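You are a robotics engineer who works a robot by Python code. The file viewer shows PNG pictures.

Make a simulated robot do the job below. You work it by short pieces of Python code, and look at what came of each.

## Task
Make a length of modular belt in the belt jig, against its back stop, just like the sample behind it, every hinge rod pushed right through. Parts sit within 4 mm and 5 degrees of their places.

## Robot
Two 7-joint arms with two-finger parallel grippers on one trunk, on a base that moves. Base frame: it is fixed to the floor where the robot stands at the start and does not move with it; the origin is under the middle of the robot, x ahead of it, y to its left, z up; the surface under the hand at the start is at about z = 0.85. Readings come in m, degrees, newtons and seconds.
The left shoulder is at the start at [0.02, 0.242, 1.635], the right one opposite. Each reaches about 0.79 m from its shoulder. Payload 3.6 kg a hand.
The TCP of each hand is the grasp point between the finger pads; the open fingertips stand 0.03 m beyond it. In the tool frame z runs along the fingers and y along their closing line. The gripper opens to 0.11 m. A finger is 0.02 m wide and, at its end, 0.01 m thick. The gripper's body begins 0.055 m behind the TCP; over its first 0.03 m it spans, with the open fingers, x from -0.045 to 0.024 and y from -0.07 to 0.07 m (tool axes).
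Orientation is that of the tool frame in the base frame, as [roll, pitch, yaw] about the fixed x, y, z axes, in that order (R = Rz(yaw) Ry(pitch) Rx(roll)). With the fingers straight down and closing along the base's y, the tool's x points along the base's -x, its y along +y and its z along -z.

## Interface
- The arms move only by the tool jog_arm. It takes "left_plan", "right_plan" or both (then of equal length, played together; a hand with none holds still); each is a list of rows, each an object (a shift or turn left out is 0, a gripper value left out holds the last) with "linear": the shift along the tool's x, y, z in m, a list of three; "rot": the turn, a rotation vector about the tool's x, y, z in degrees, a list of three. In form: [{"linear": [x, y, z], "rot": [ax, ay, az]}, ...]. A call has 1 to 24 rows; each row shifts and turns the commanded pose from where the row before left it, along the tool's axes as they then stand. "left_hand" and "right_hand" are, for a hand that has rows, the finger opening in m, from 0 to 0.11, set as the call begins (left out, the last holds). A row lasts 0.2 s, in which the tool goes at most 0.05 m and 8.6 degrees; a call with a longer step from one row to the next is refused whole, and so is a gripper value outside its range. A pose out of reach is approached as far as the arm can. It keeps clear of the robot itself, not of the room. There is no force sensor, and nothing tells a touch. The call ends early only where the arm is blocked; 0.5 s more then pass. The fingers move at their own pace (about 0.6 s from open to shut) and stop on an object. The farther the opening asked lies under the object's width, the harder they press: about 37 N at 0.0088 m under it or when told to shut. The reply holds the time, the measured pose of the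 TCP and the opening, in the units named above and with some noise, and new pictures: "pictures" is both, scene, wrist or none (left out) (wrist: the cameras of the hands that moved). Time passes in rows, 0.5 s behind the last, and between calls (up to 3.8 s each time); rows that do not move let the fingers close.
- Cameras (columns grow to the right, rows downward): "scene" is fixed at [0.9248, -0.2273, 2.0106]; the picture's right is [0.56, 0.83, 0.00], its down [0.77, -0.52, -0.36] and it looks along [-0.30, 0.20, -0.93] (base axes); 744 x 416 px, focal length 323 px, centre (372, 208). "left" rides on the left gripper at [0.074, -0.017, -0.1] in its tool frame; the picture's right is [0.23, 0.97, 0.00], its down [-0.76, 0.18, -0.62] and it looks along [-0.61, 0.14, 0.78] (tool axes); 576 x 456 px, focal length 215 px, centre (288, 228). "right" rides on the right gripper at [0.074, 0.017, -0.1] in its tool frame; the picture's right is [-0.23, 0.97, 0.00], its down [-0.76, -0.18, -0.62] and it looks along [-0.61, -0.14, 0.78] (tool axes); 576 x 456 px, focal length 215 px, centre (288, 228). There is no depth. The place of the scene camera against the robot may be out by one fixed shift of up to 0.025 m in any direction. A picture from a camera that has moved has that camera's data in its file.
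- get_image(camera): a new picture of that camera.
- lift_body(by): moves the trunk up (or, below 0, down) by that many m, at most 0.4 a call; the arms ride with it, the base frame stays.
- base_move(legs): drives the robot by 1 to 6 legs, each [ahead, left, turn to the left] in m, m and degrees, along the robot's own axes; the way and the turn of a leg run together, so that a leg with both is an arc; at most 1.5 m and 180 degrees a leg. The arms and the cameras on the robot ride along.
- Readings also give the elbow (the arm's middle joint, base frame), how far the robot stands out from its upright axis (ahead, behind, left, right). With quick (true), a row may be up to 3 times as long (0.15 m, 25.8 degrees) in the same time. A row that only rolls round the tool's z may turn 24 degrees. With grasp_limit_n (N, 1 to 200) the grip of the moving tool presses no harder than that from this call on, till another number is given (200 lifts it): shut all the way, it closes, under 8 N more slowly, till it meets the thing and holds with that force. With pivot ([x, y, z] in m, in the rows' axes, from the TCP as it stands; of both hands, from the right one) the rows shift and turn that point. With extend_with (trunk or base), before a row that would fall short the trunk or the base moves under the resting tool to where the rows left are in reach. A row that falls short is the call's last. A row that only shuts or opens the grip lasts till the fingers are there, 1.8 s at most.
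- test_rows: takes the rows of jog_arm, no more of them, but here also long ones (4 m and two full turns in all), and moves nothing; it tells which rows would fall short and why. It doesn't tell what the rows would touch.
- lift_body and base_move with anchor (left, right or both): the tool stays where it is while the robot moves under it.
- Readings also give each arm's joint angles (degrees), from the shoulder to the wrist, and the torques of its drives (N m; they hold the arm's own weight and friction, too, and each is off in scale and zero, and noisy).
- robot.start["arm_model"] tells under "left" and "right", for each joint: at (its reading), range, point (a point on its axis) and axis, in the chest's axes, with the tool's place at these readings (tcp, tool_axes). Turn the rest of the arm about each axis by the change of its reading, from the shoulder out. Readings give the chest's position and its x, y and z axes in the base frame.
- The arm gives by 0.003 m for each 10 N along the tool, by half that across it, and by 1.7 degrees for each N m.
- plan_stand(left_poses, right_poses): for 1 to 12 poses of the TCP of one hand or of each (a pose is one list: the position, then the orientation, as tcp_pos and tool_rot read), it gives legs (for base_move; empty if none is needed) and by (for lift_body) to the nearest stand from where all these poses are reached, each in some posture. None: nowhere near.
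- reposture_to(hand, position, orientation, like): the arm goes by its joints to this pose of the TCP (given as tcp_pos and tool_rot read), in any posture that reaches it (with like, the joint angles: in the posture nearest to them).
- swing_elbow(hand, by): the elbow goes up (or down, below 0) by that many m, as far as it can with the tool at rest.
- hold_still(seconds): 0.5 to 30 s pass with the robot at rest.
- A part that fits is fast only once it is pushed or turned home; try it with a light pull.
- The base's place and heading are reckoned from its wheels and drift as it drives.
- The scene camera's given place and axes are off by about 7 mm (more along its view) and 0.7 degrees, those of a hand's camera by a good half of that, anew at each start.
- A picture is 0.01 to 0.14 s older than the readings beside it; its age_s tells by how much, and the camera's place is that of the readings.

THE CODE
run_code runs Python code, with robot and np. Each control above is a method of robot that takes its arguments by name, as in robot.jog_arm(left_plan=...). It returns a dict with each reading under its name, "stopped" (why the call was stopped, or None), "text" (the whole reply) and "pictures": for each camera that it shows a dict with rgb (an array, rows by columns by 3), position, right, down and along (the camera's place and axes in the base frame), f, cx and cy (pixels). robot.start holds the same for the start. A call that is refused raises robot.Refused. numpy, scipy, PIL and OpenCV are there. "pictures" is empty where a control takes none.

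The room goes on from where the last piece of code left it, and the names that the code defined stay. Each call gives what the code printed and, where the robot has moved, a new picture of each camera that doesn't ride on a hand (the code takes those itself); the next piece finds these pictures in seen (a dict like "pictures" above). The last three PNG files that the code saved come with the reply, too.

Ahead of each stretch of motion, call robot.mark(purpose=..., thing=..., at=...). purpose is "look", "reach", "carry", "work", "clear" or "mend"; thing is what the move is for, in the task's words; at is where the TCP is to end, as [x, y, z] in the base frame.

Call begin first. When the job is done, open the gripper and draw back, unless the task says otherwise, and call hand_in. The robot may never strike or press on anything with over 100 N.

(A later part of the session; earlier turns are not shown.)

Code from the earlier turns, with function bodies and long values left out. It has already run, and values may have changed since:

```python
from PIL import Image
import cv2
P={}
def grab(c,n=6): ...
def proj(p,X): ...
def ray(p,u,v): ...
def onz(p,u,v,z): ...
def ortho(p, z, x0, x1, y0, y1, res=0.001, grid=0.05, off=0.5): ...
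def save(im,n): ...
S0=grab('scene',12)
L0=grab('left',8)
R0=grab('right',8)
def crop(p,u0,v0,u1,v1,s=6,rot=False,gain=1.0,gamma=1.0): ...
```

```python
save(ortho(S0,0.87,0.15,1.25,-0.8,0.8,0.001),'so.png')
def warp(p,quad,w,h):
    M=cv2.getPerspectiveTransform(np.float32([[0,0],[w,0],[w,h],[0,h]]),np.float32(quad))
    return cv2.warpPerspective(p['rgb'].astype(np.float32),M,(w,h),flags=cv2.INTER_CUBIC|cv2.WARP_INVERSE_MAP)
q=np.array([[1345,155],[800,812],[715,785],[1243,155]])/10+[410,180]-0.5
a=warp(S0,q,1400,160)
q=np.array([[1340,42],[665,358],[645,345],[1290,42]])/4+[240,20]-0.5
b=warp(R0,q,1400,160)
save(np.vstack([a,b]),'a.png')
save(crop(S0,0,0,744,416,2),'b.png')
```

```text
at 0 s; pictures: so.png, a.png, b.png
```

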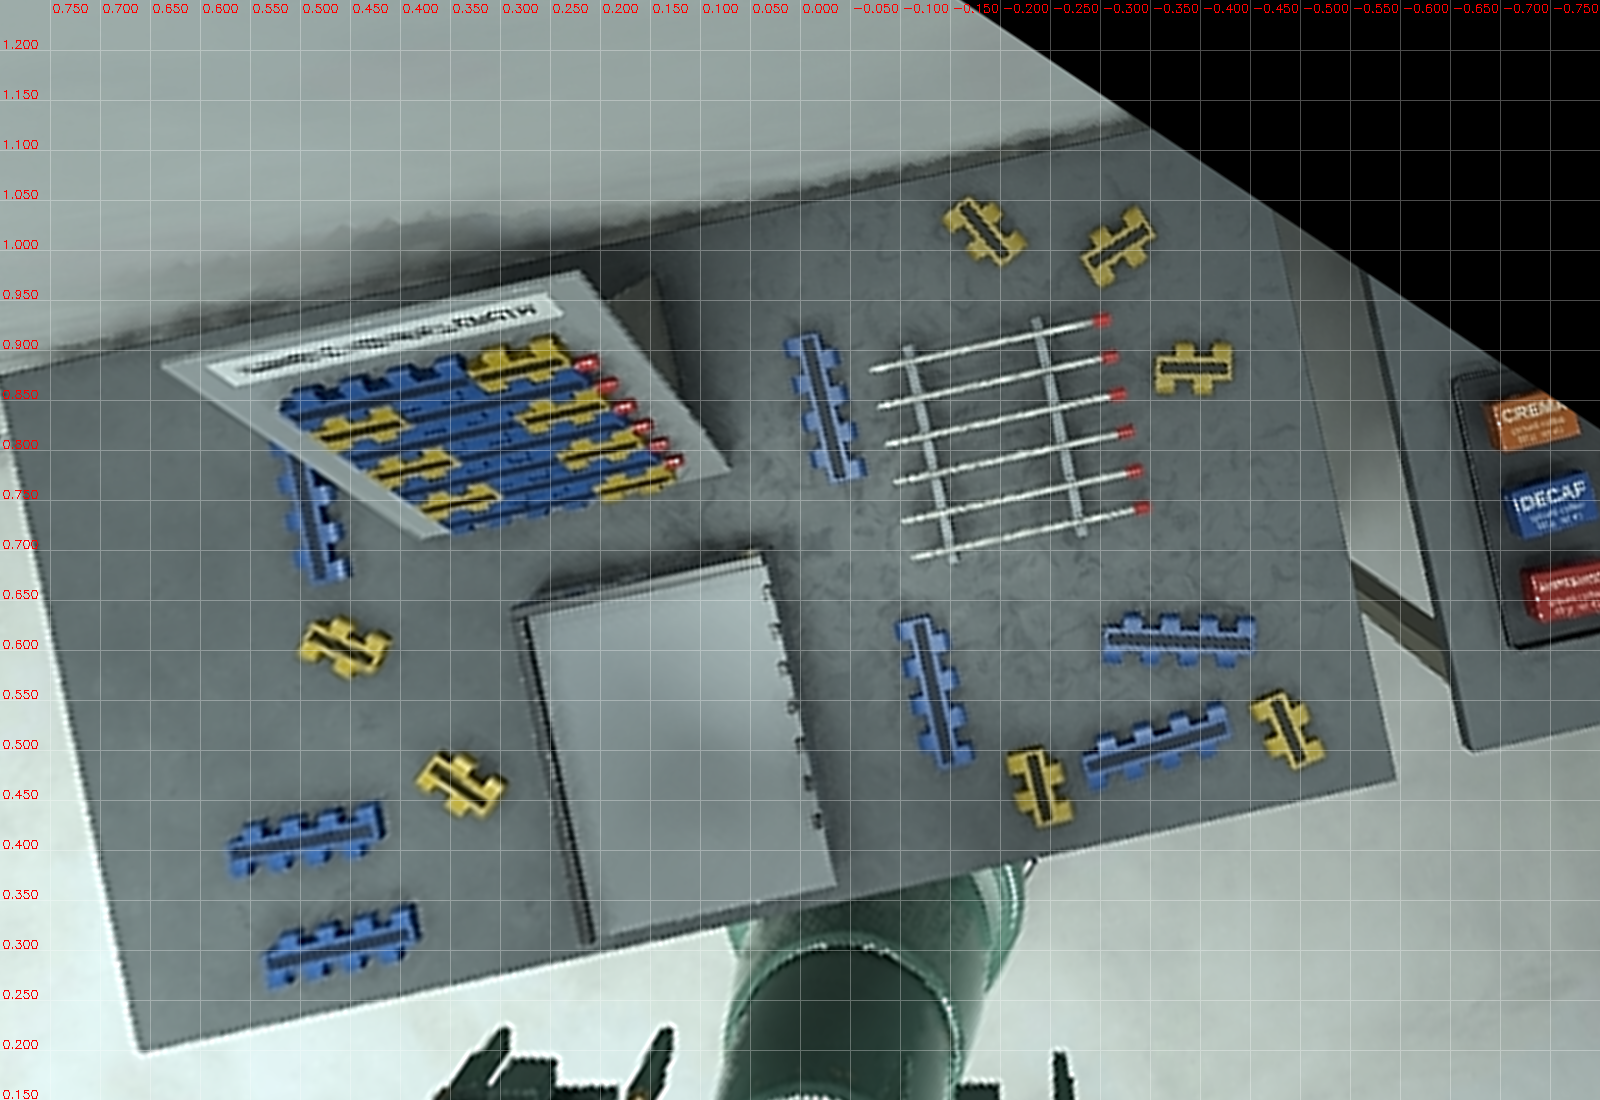

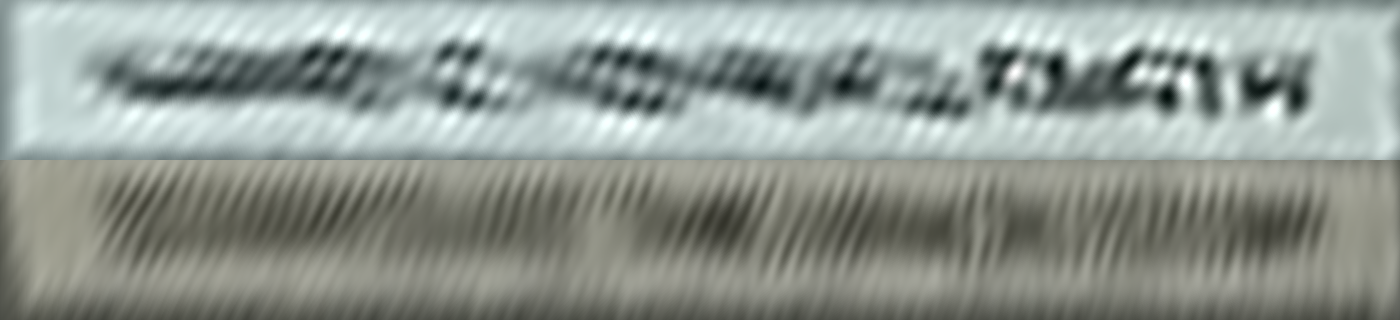

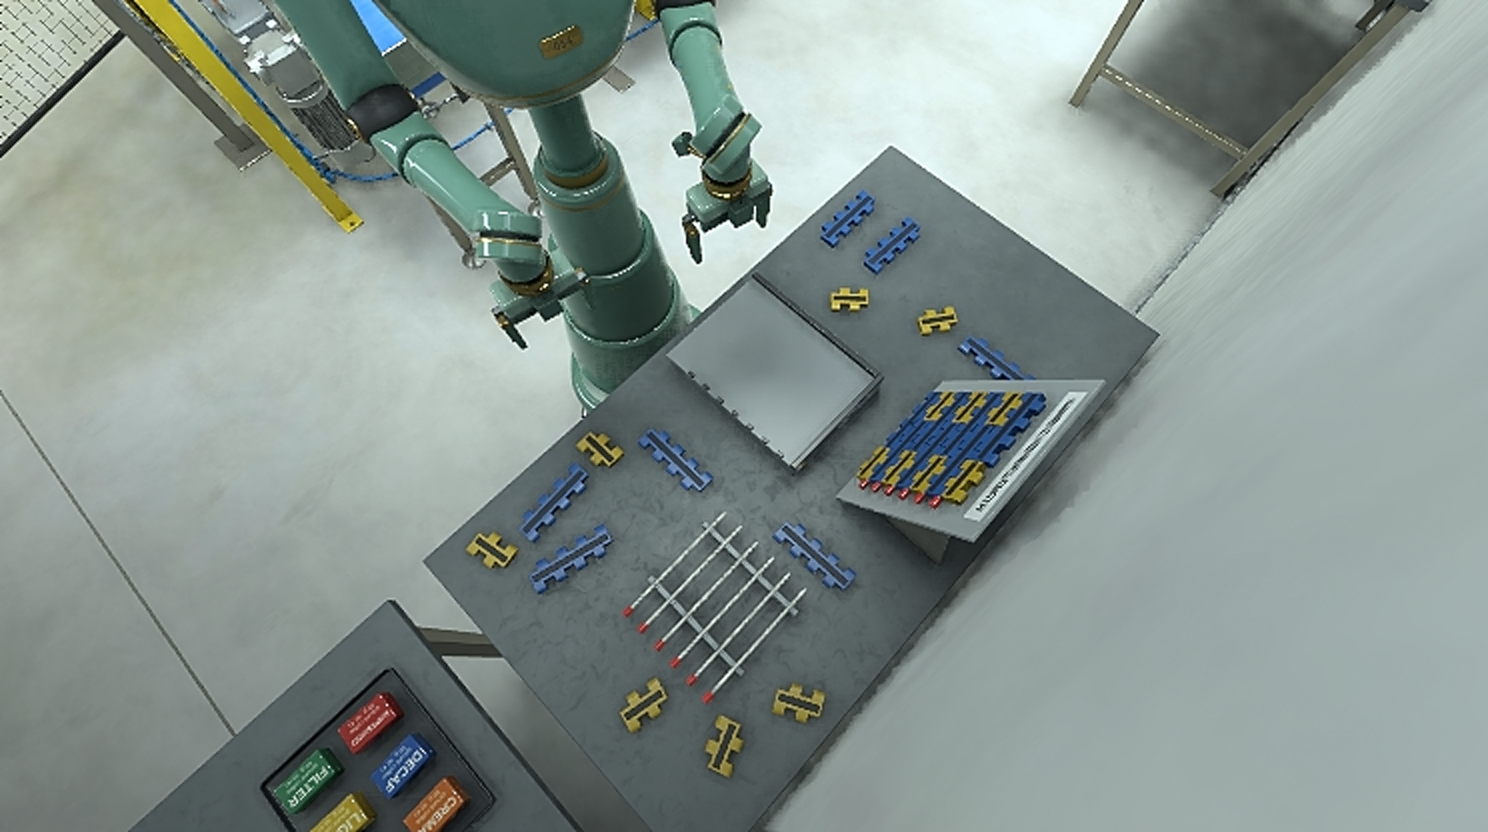

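```python
from scipy.spatial.transform import Rotation as Rot
from scipy.optimize import least_squares
from scipy import ndimage as ndi
AM=robot.start['arm_model']
def fk(h,q,full=False):
    m=AM[h]; R=np.eye(3); t=np.zeros(3); pts=[];axs=[]
    for i in range(7):
        p=np.array(m['point'][i]); a=np.array(m['axis'][i]); a=a/np.linalg.norm(a)
        pts.append(R@p+t); axs.append(R@a)
        Ri=Rot.from_rotvec(a*np.radians(q[i]-m['at'][i])).as_matrix()
        t=R@(p-Ri@p)+t; R=R@Ri
    P=R@np.array(m['tcp'])+t; Rt=R@np.array(m['tool_axes']).T
    return (P,Rt,np.array(pts),np.array(axs)) if full else (P,Rt)
for h in ['left','right']:
    pt=np.array(AM[h]['point']); print(np.linalg.norm(pt[3]-pt[1]),np.linalg.norm(pt[5]-pt[3]),np.linalg.norm(np.array(AM[h]['tcp'])-pt[5]))
    for e in [2,10,20,30,45,144]:
        q=np.array(AM[h]['at']); q[3]=e; _,_,p,_=fk(h,q,True); print(e,round(np.linalg.norm(p[5]-p[1]),4),end='; ')
    print()
# column circles
Sx=dict(S0); Sx['position']=S0['position']+[0.02,-0.005,0]
im=crop(Sx,220,0,400,230,6).copy()
for z,r in [(0.3,.15),(0.55,.15),(0.8,.12),(0.85,.12),(1.05,.1),(1.35,.06)]:
    t=np.linspace(0,2*np.pi,100); uv=(proj(Sx,np.c_[r*np.cos(t),r*np.sin(t),0*t+z])-[220,0])*6
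    cv2.polylines(im,[uv.astype(np.int32)],True,(255,0,0),1); cv2.putText(im,f'{z},{r}',tuple(uv[20].astype(int)),0,0.6,(255,255,0),2)
save(im,'a.png')
for pose in [[1.04,-0.19,0.9,180,0,216],[1.025,-0.32,0.9,180,0,120],[0.93,-0.25,0.92,180,0,102]]:
    r=robot.plan_stand(right_poses=[pose]); print(r['text'])
r=robot.plan_stand(left_poses=[[0.77,0.48,0.9,180,0,192]]); print(r['text'])
```

```text
0.3133164694043388 0.28945642159053925 0.19000002631578766
2 0.6009; 10 0.6027; 20 0.601; 30 0.5946; 45 0.5767; 144 0.242; 
0.31338508260604875 0.28945265588693425 0.19
2 0.6009; 10 0.6028; 20 0.601; 30 0.5947; 45 0.5767; 144 0.242; 
legs: [[0.3, -0.3, 0.0], [0.0, 0.0, 90.0]]
by: -0.4
legs: [[0.3, -0.3, 0.0], [0.0, 0.0, 60.0]]
by: -0.4
legs: [[0.225, -0.15, 0.0], [0.0, 0.0, 60.0]]
by: -0.4
legs: [[0.225, 0.075, 0.0], [0.0, 0.0, -15.0]]
by: -0.4
at 0 s; pictures: scene, a.png
```

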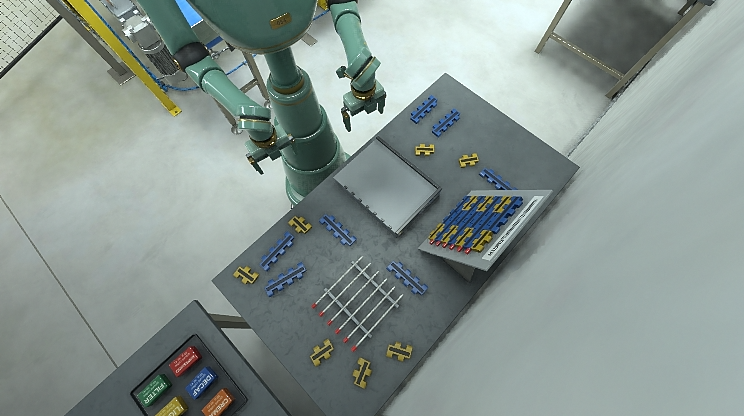

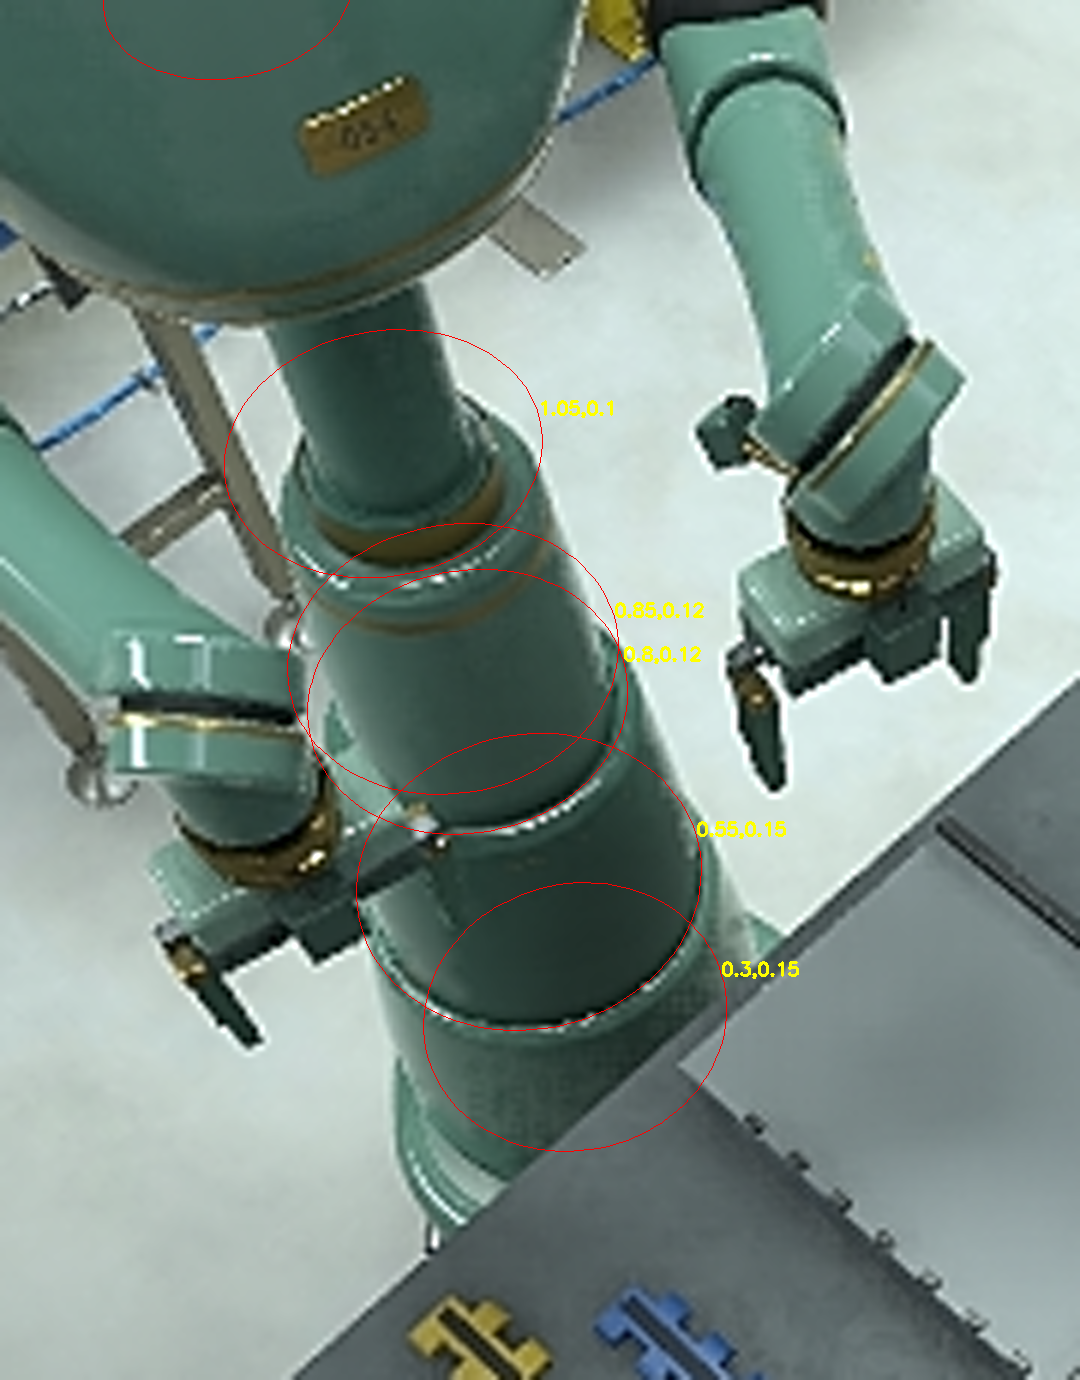

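```python
im=crop(Sx,120,0,400,140,6).copy()
pts=np.array([(0,205),(60,258),(130,290),(200,298),(300,285),(400,250),(480,200),(530,140)])/6+[220,0]
for z in [1.2,1.25,1.3,1.35,1.4]:
    print(z,np.round([onz(Sx,u,v,z)[:2] for u,v in pts],3).tolist())
save(im,'a.png')
for z in [1.25,1.3,1.35]:
    pass
save(np.hstack([ortho(Sx,z,-0.15,0.3,-0.25,0.25,0.001) for z in [1.25,1.3,1.35]]),'b.png')
```

```text
1.2 [[-0.131, -0.133], [-0.075, -0.121], [-0.031, -0.099], [-0.004, -0.07], [0.018, -0.019], [0.026, 0.039], [0.018, 0.095], [-0.007, 0.142]]
1.25 [[-0.064, -0.139], [-0.012, -0.128], [0.029, -0.107], [0.054, -0.08], [0.075, -0.032], [0.083, 0.023], [0.075, 0.075], [0.051, 0.119]]
1.3 [[0.002, -0.145], [0.051, -0.135], [0.089, -0.116], [0.113, -0.09], [0.132, -0.046], [0.139, 0.006], [0.132, 0.055], [0.11, 0.096]]
1.35 [[0.068, -0.151], [0.114, -0.142], [0.149, -0.124], [0.171, -0.1], [0.189, -0.059], [0.196, -0.011], [0.189, 0.035], [0.169, 0.073]]
1.4 [[0.135, -0.157], [0.177, -0.149], [0.21, -0.132], [0.23, -0.11], [0.247, -0.072], [0.253, -0.028], [0.246, 0.014], [0.228, 0.05]]
at 0 s; pictures: a.png, b.png
```

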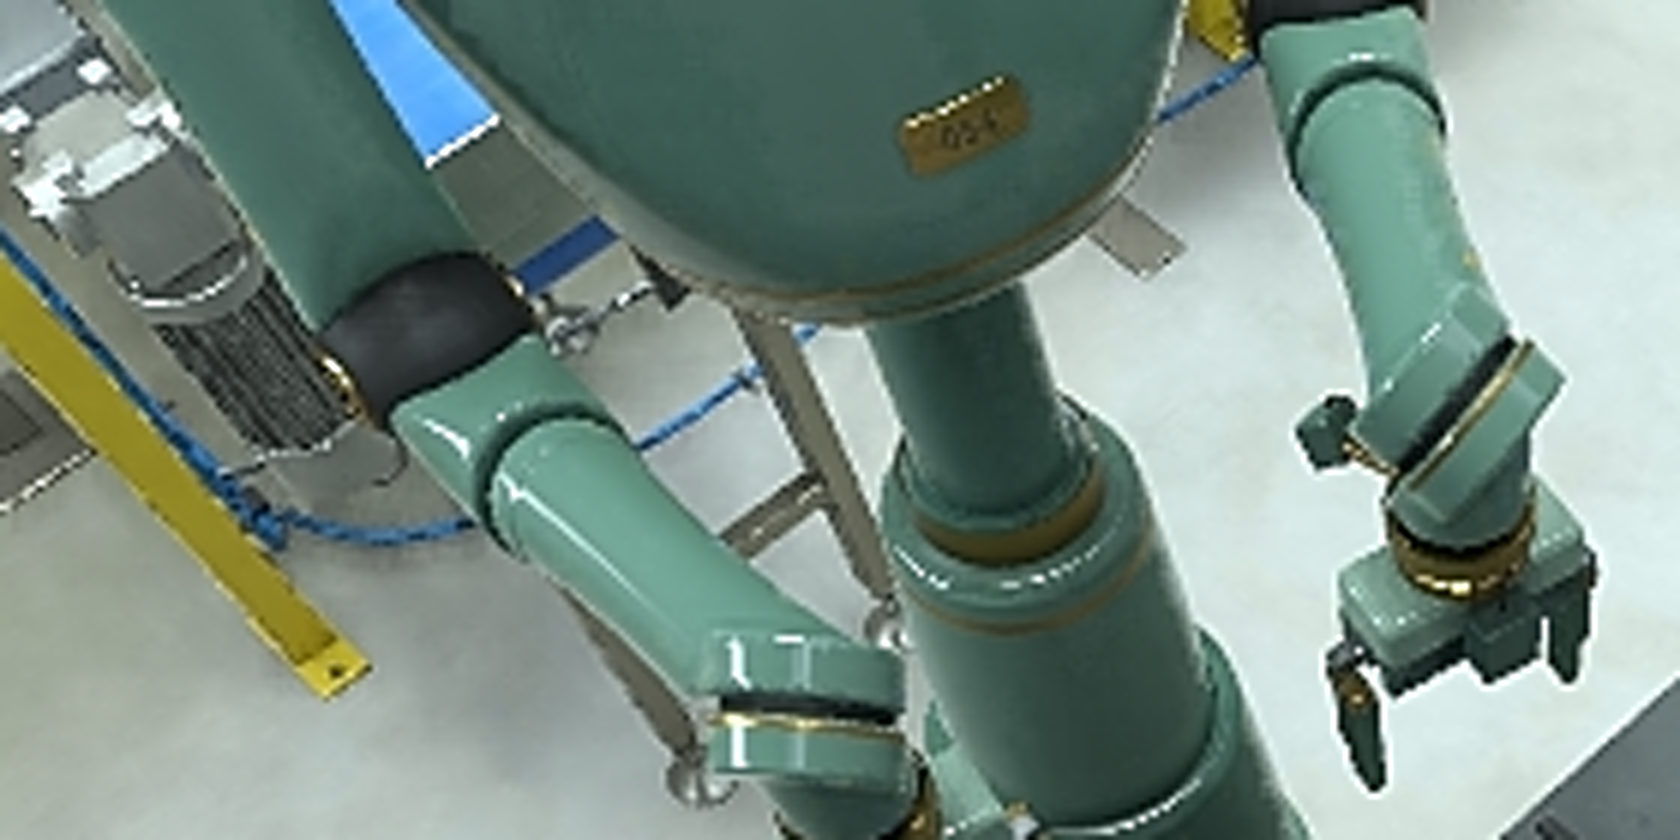

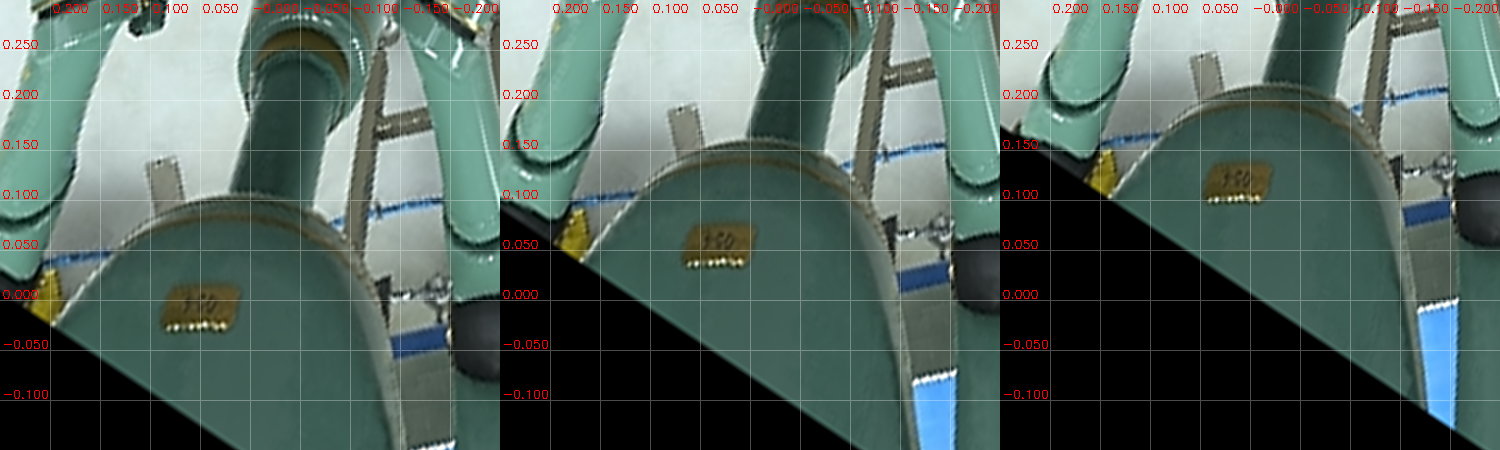

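```python
res=0.001
o=ortho(Sx,0.875,0.15,1.25,-0.8,0.8,res,grid=0).astype(np.float32)
blue=(o[...,2]-o[...,0]>35); yel=(o[...,0]-o[...,2]>35)&(o[...,1]-o[...,2]>35)
for nm,m in [('B',blue),('Y',yel)]:
    m=ndi.binary_fill_holes(ndi.binary_closing(m,iterations=4)); lab,n=ndi.label(m)
    for i in range(1,n+1):
        rr,cc=np.nonzero(lab==i)
        if len(rr)<1500: continue
        x=1.25-rr*res;y=0.8-cc*res
        (cx,cy),(w,h),ang=cv2.minAreaRect(np.c_[x,y].astype(np.float32)*1000)
        if w<h: w,h,ang=h,w,ang+90
        print(nm,len(rr),round(x.mean(),4),round(y.mean(),4),round(w),round(h),round(ang%180,1))
save(np.vstack([crop(L0,430,80,570,195,11,gamma=0.6)]),'a.png')
save(np.hstack([crop(L0,150,150,230,230,10,gamma=0.6),crop(L0,335,180,415,260,10,gamma=0.6)]),'b.png')
save(np.hstack([crop(R0,170,190,250,270,10,gamma=0.6),crop(R0,355,150,435,230,10,gamma=0.6)]),'c.png')
ps=np.array([robot.get_image(camera='left')['pictures']['left']['position'] for _ in range(10)]);print(ps.std(0))
r=[robot.get_image(camera='left') for _ in range(10)]
print(r[0].keys()); print(np.std([q['pictures']['left']['along'] for q in r],0))
print(r[0]['text'])
```

```text
B 5855 0.862 -0.0301 151 53 13.5
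B 25869 0.8324 0.3206 358 178 102.2
B 5528 0.7497 0.4816 150 57 11.6
B 4263 0.7659 -0.7537 88 52 105.7
B 6123 0.6307 -0.3837 154 54 88.5
B 6434 0.5792 -0.1394 154 54 12.2
B 6195 0.5254 -0.3604 153 54 106.3
B 7591 0.4316 0.4881 164 57 99.7
B 7739 0.3251 0.4532 163 58 102.5
Y 1868 1.0384 -0.1894 74 51 39.3
Y 2675 1.0229 -0.3221 75 51 122.8
Y 2773 0.9081 0.2745 100 43 102.7
Y 1938 0.9023 -0.3972 75 51 88.7
Y 1624 0.8605 0.2293 89 30 102.0
Y 1712 0.8416 0.4337 87 32 102.5
Y 1706 0.8431 -0.7409 74 25 103.1
Y 3309 0.6241 0.4482 81 54 65.7
Y 2946 0.542 -0.491 78 52 23.0
Y 2273 0.4859 -0.244 79 52 14.7
Y 3195 0.487 0.3324 79 55 52.8
[0.00000000e+00 1.38777878e-17 2.22044605e-16]
dict_keys(['stopped', 'text', 'taken', 'pictures'])
[0. 0. 0.]
taken
at 0 s; pictures: a.png, b.png, c.png
```

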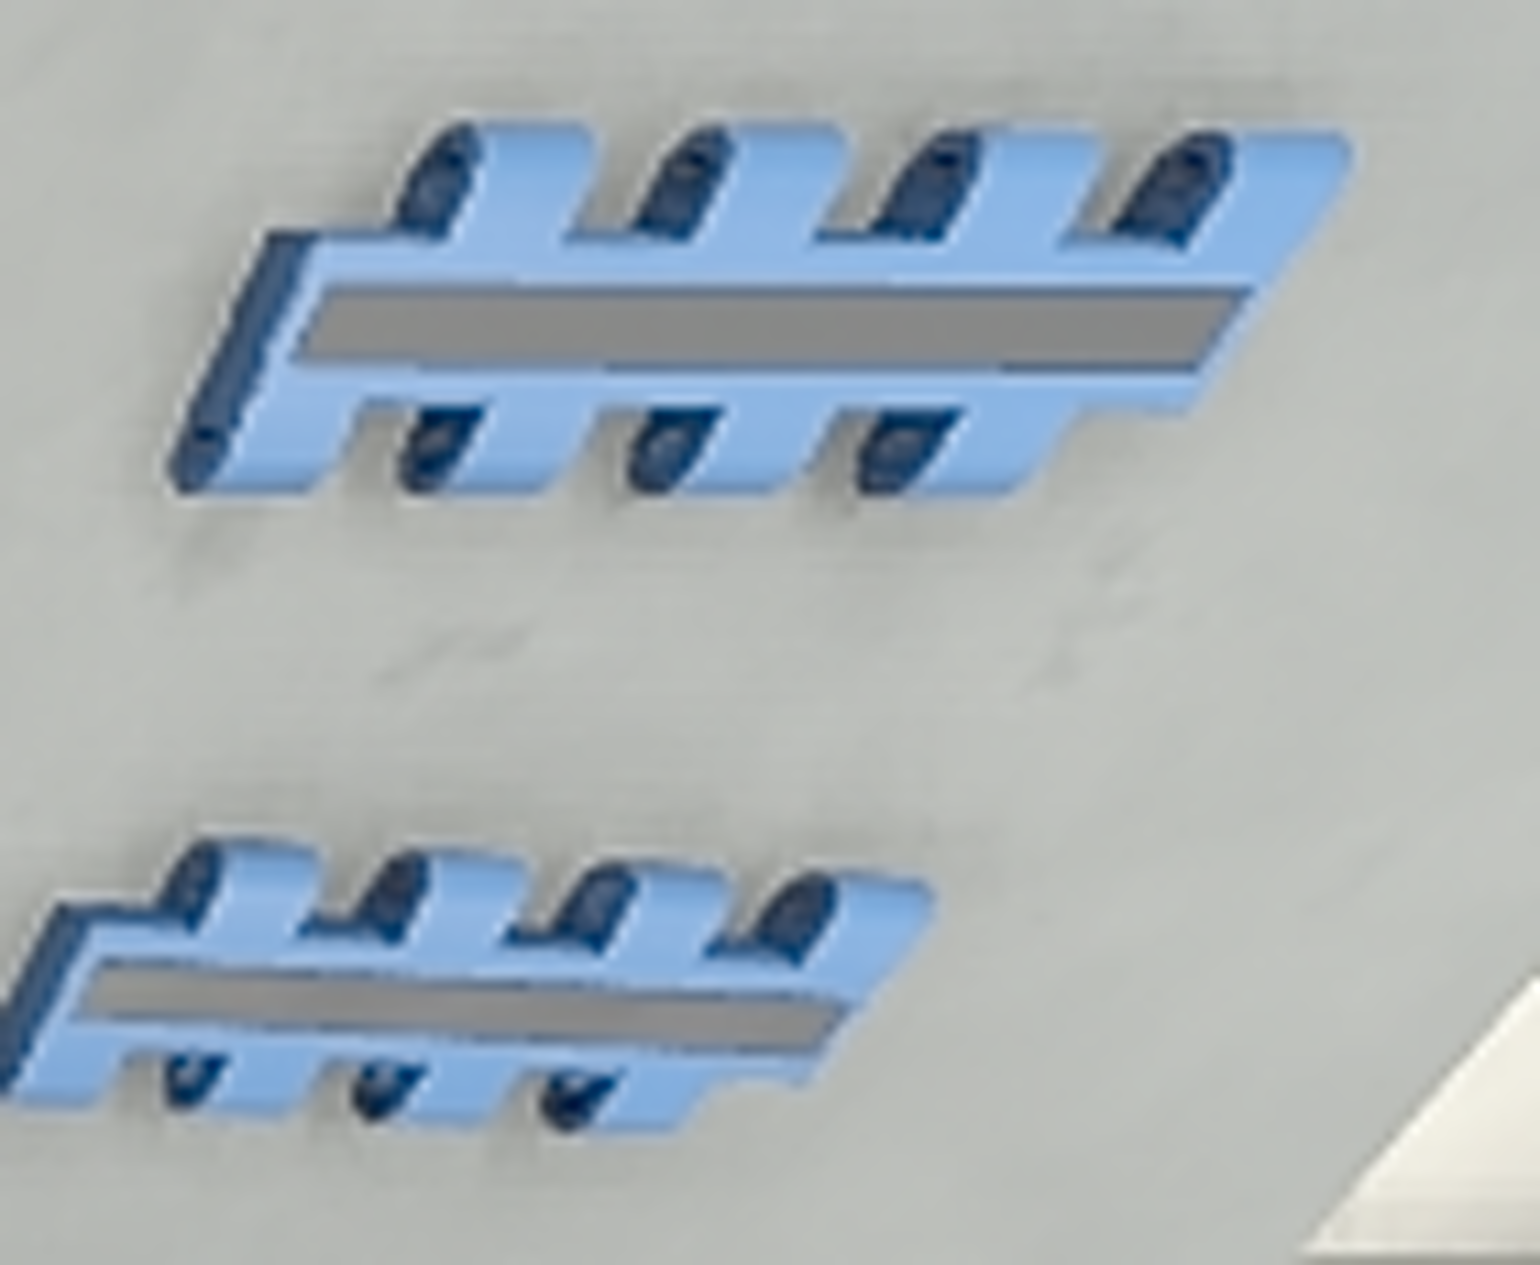

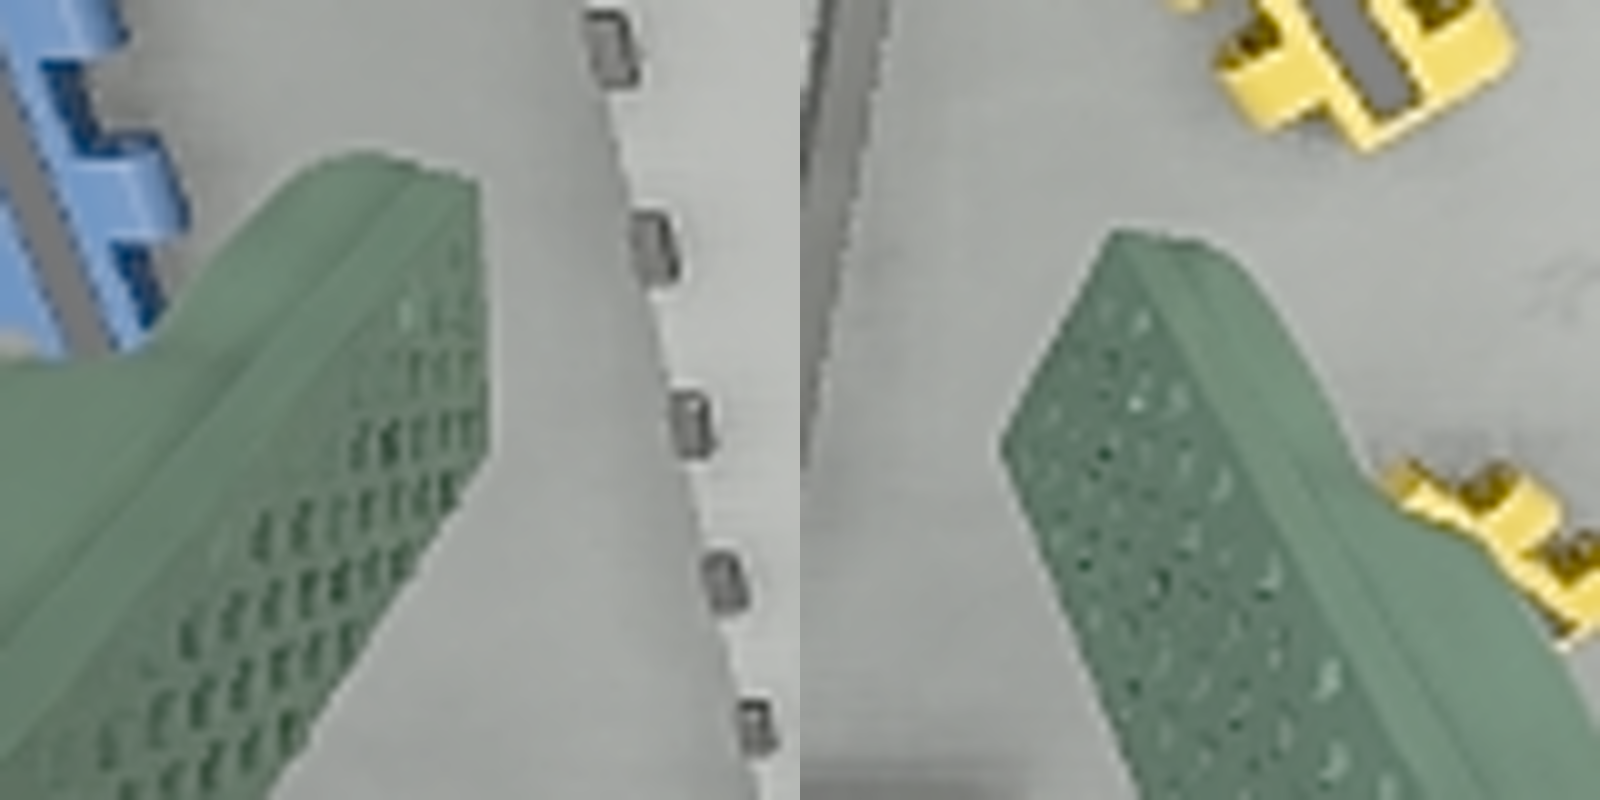

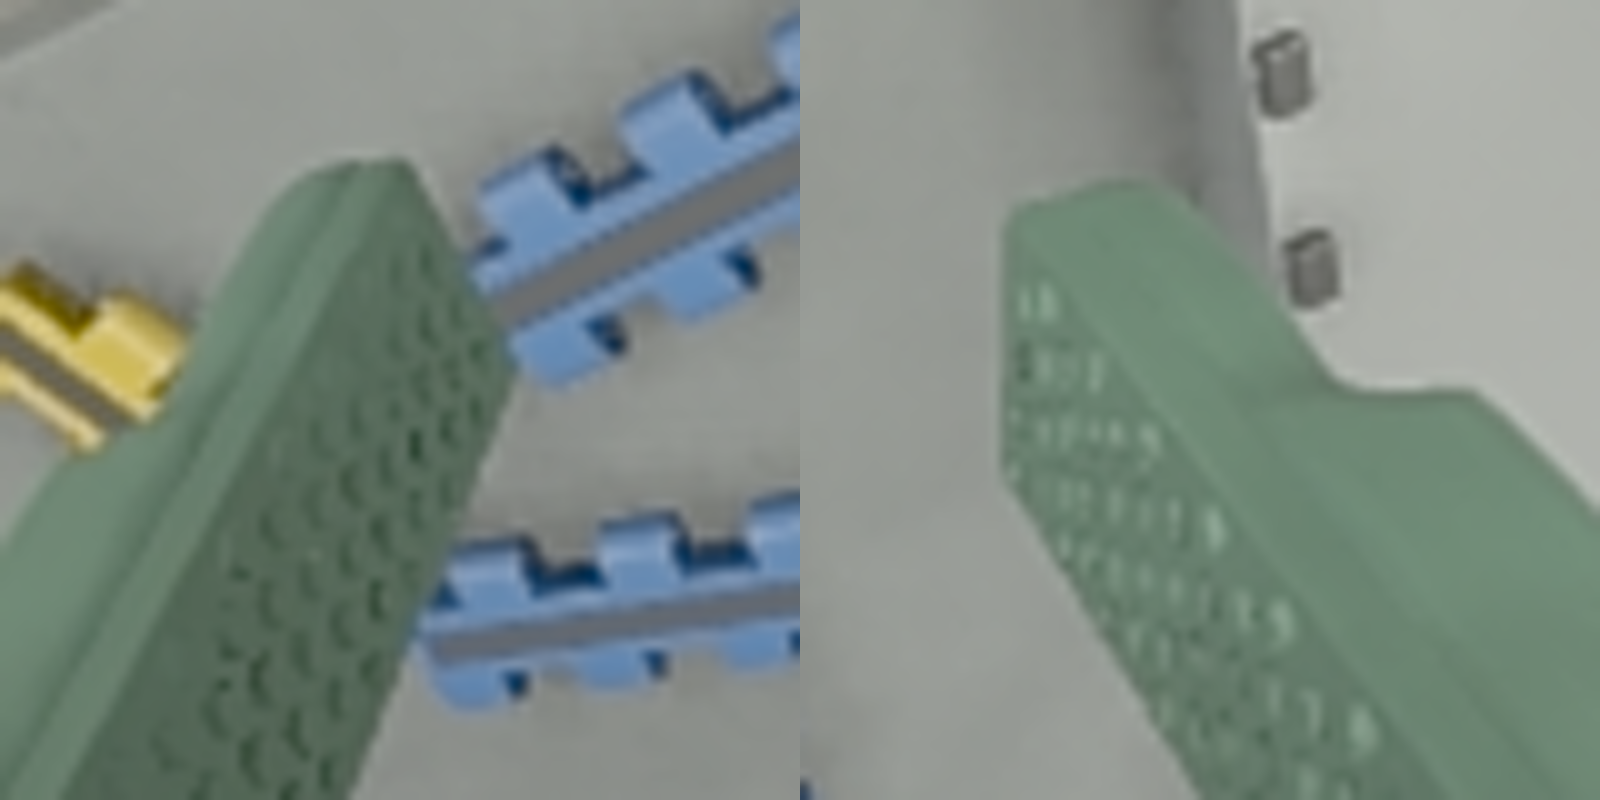

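```python
def rpy2R(r): return Rot.from_euler('xyz',r,degrees=True).as_matrix()
def R2rpy(R): return Rot.from_matrix(R).as_euler('xyz',degrees=True)
def Rz(d): return Rot.from_euler('z',d,degrees=True).as_matrix()
def toolR(xhead,tilt=0):
    # fingers down, tool x (camera side) heading xhead; tilt>0: fingers point away from the camera side (wrist leans to camera side)
    R=rpy2R([180,0,xhead])
    return R@Rot.from_euler('y',-tilt,degrees=True).as_matrix()
def rows_from(P0,R0_,poses):
    rows=[]
    for P1,R1 in poses:
        rows.append({'linear':(R0_.T@(np.asarray(P1)-P0)).tolist(),'rot':np.degrees(Rot.from_matrix(R0_.T@R1).as_rotvec()).tolist()})
        P0,R0_=np.asarray(P1),R1
    return rows
st=robot.start
CMD={h:(np.array(st[h+'_tcp_pos']),rpy2R(st[h+'_tool_rot'])) for h in ['left','right']}
JO=np.array([0.6475,0.2476,0]); JH=12.5
def J(a,b,z): return JO*[1,1,0]+Rz(JH)@np.array([a,b,0])+[0,0,z]
def toJ(P): return Rz(-JH)@(np.array([P[0],P[1],0])-JO*[1,1,0])
def teststand(h,stand,poses):
    a,b,hd,cz=stand; C=J(a,b,cz); Rc=Rz(JH+hd)
    ps=[(Rc.T@(P-C)+np.array(st['chest position']),Rc.T@R) for P,R in poses]
    r=robot.test_rows(**{h+'_plan':rows_from(*CMD[h],ps)})
    return r['text']
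print(toolR(102.5,30))
sd=(-0.52,-0.117,0,1.29)
print(teststand('left',sd,[(np.array([0.62,0.45,1.0]),toolR(192,20)),(np.array([0.755,0.483,0.90]),toolR(192,40)),(np.array([0.62,0.45,1.0]),toolR(150,40)),(J(-0.057,-0.076,0.93),toolR(102.5,40)),(J(-0.13,-0.076,0.93),toolR(102.5,40))]))
print(teststand('left',sd,[(J(-0.057,-0.076,0.93),toolR(102.5))]+[(J(a,-0.076,0.93),toolR(102.5)) for a in [-0.15,-0.2,-0.24,-0.28,-0.32,-0.36]]))
print(teststand('right',sd,[(J(-0.057,-0.19,0.93),toolR(282.5))]+[(J(a,-0.15,0.93),toolR(282.5)) for a in [-0.15,-0.2,-0.24,-0.28,-0.32,-0.36]]))
```

```text
[[-1.87442204e-01  9.76296007e-01  1.08219807e-01]
 [ 8.45497144e-01  2.16439614e-01 -4.88148004e-01]
 [-5.00000000e-01  1.22464680e-16 -8.66025404e-01]]
every row is in reach
left hand would fall short: row 6, 7 (row 6: the arm would meet the robot's body; short by 0.007 m and 0.0 degrees; the last pose is in reach with the trunk moved by -0.6 m; with extend_with the robot looks for a place from which the rows are in reach)
right hand would fall short: row 6, 7 (row 6: the arm would meet the robot's body; short by 0.01 m and 0.0 degrees; no clear posture reaches the last pose from here; it does with the base -0.071 m ahead and 0.071 to the left; it does with the tool turned by [-21.0, 21.0, 0.0] degrees about the base axes; with extend_with the robot looks for a place from which the rows are in reach)
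at 0 s; pictures: scene
```

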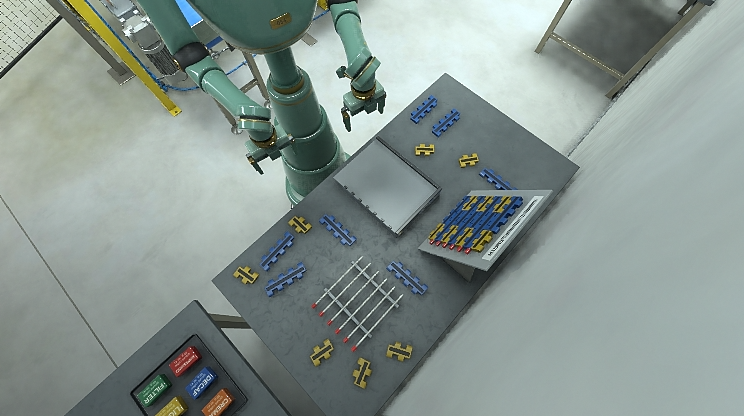

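```python
LOG=[];VIEWS=[];STAND=0
RD=dict(robot.start)
def rec(r):
    global RD
    RD=r; LOG.append({k:v for k,v in r.items() if k not in('pictures',)})
    if r['stopped']: print('STOPPED',r['stopped'])
    return r
def snap(c,n=4,tag=''):
    p=grab(c,n); p['cam']=c; p['stand']=STAND; p['tag']=tag; p['t']=RD['time']
    if c!='scene':
        p['tcp']=np.array(RD[c+'_tcp_pos']); p['R']=rpy2R(RD[c+'_tool_rot']); p['w']=RD[c+'_width']; p['cmd']=CMD[c]
    p['id']=len(VIEWS); VIEWS.append(p); return p
for p,c in [(S0,'scene'),(L0,'left'),(R0,'right')]:
    p['cam']=c;p['stand']=0;p['tag']='start';p['t']=0;p['id']=len(VIEWS)
    if c!='scene': p['tcp']=np.array(RD[c+'_tcp_pos']); p['R']=rpy2R(RD[c+'_tool_rot']); p['w']=RD[c+'_width']; p['cmd']=CMD[c]
    VIEWS.append(p)
def sync():
    for h in ['left','right']: CMD[h]=(np.array(RD[h+'_tcp_pos']),rpy2R(RD[h+'_tool_rot']))
robot.mark(purpose='reach',thing='long blue belt module',at=[0.43,0.488,0.89])
r=rec(robot.base_move(legs=[[0.165,0.003,12.3]])); STAND=1; sync(); print(r['text'])
L1=snap('left');R1=snap('right');S1=snap('scene')
save(crop(L1,0,0,576,330,2),'a.png');save(crop(R1,0,0,576,330,2),'b.png')
```

```text
time: 2.5
left_tcp_pos: [0.5284, 0.1984, 1.1808]
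left_tool_rot: [-179.9, 0.0, -167.4]
left_width: 0.1101
left_joint angles: [15.7, -6.6, -19.5, 83.7, 43.5, -125.7, 64.7]
left_joint torques: [7.74, -4.9, 0.06, 5.44, -0.02, 0.13, -0.12]
left_elbow: [0.2432, 0.2377, 1.344]
right_tcp_pos: [0.5545, -0.0967, 1.1444]
right_tool_rot: [180.0, -0.1, -167.4]
right_width: 0.1099
right_joint angles: [4.9, 2.7, -10.6, 92.9, 44.7, -120.2, 51.8]
right_joint torques: [8.3, 0.1, 0.34, 5.87, -0.03, -0.09, -0.03]
right_elbow: [0.2861, -0.2087, 1.3284]
trunk travel left (down, up): [-0.748, 0.015]
robot x, y, heading: [0.1609, 0.0206, 12.7]
stands out: [0.456, 0.321, 0.301, 0.305]
chest position: [0.1589, 0.0192, 1.6351]
chest axes: [[0.9759, 0.2182, 0.001], [-0.2182, 0.9759, 0.0], [-0.001, -0.0003, 1.0]]
at 2 s; pictures: scene, a.png, b.png
```

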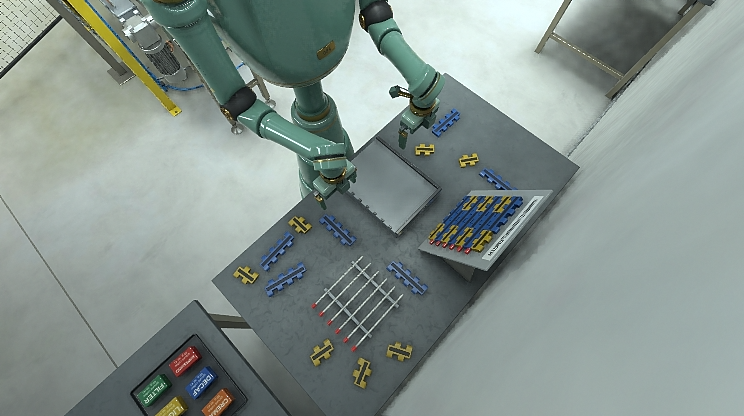

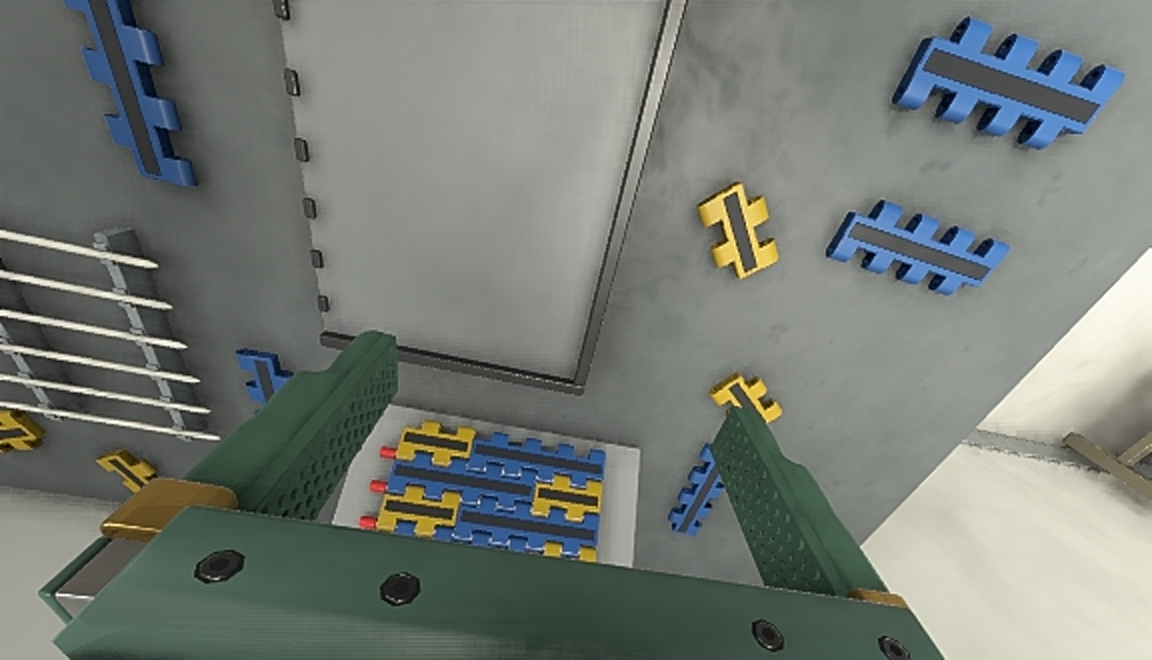

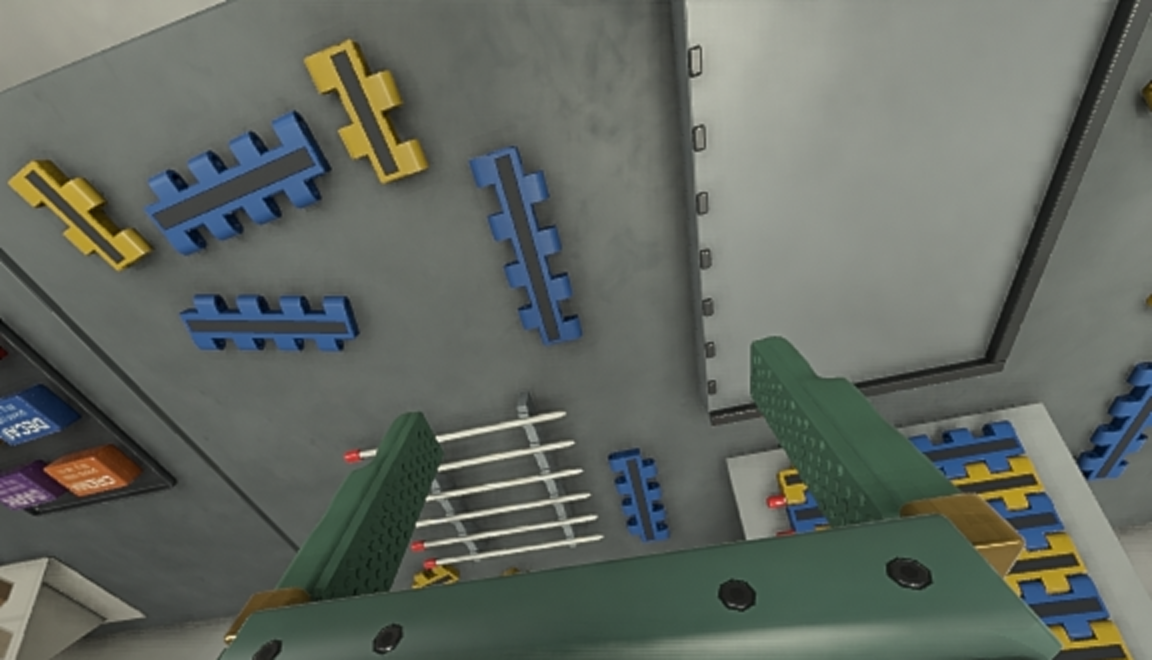

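```python
r=rec(robot.lift_body(by=-0.12)); sync(); print(r['text'])
L2=snap('left');R2=snap('right')
r=rec(robot.lift_body(by=-0.225,anchor='both')); sync(); print(r['text'])
L3=snap('left');R3=snap('right');S3=snap('scene')
save(crop(L3,0,0,576,330,3),'a.png');save(crop(R3,0,0,576,330,3),'b.png')
```

```text
time: 4.4
left_tcp_pos: [0.5315, 0.1996, 1.0598]
left_tool_rot: [-179.9, 0.0, -167.4]
left_width: 0.1101
left_joint angles: [15.7, -6.5, -19.6, 83.8, 43.3, -125.4, 64.6]
left_joint torques: [8.16, -4.8, -0.43, 4.9, -0.05, 0.18, -0.22]
left_elbow: [0.2426, 0.2376, 1.2278]
right_tcp_pos: [0.5543, -0.0971, 1.0246]
right_tool_rot: [180.0, -0.1, -167.4]
right_width: 0.1099
right_joint angles: [4.9, 2.7, -10.6, 93.0, 44.4, -119.9, 51.6]
right_joint torques: [8.7, 0.07, 0.08, 5.42, -0.06, -0.11, -0.06]
right_elbow: [0.2889, -0.2092, 1.208]
trunk travel left (down, up): [-0.628, 0.135]
robot x, y, heading: [0.1607, 0.0206, 12.7]
stands out: [0.458, 0.321, 0.301, 0.305]
chest position: [0.1617, 0.0195, 1.5163]
chest axes: [[0.9759, 0.218, -0.0045], [-0.218, 0.9759, 0.0], [0.0044, 0.001, 1.0]]
time: 5.1
left_tcp_pos: [0.5314, 0.1997, 1.0596]
left_tool_rot: [-179.9, 0.0, -167.4]
left_width: 0.1101
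left_joint angles: [15.6, -7.0, -19.1, 84.6, 43.4, -126.6, 64.8]
left_joint torques: [8.13, -5.3, -0.34, 5.23, -0.07, 0.23, -0.2]
left_elbow: [0.2437, 0.237, 1.2251]
left hand out of reach, approached as far as the arm can: row 1
right_tcp_pos: [0.5541, -0.0975, 1.0243]
right_tool_rot: [180.0, -0.2, -167.4]
right_width: 0.1099
right_joint angles: [4.8, 2.5, -10.2, 93.8, 44.8, -121.1, 52.0]
right_joint torques: [8.99, -0.34, 0.03, 5.39, -0.06, -0.09, -0.05]
right_elbow: [0.2876, -0.2083, 1.2037]
trunk travel left (down, up): [-0.623, 0.14]
robot x, y, heading: [0.1607, 0.0206, 12.7]
stands out: [0.458, 0.321, 0.301, 0.303]
chest position: [0.1612, 0.0196, 1.5118]
chest axes: [[0.9759, 0.218, -0.0048], [-0.218, 0.9759, 0.0001], [0.0047, 0.001, 1.0]]
at 5 s; pictures: scene, a.png, b.png
```

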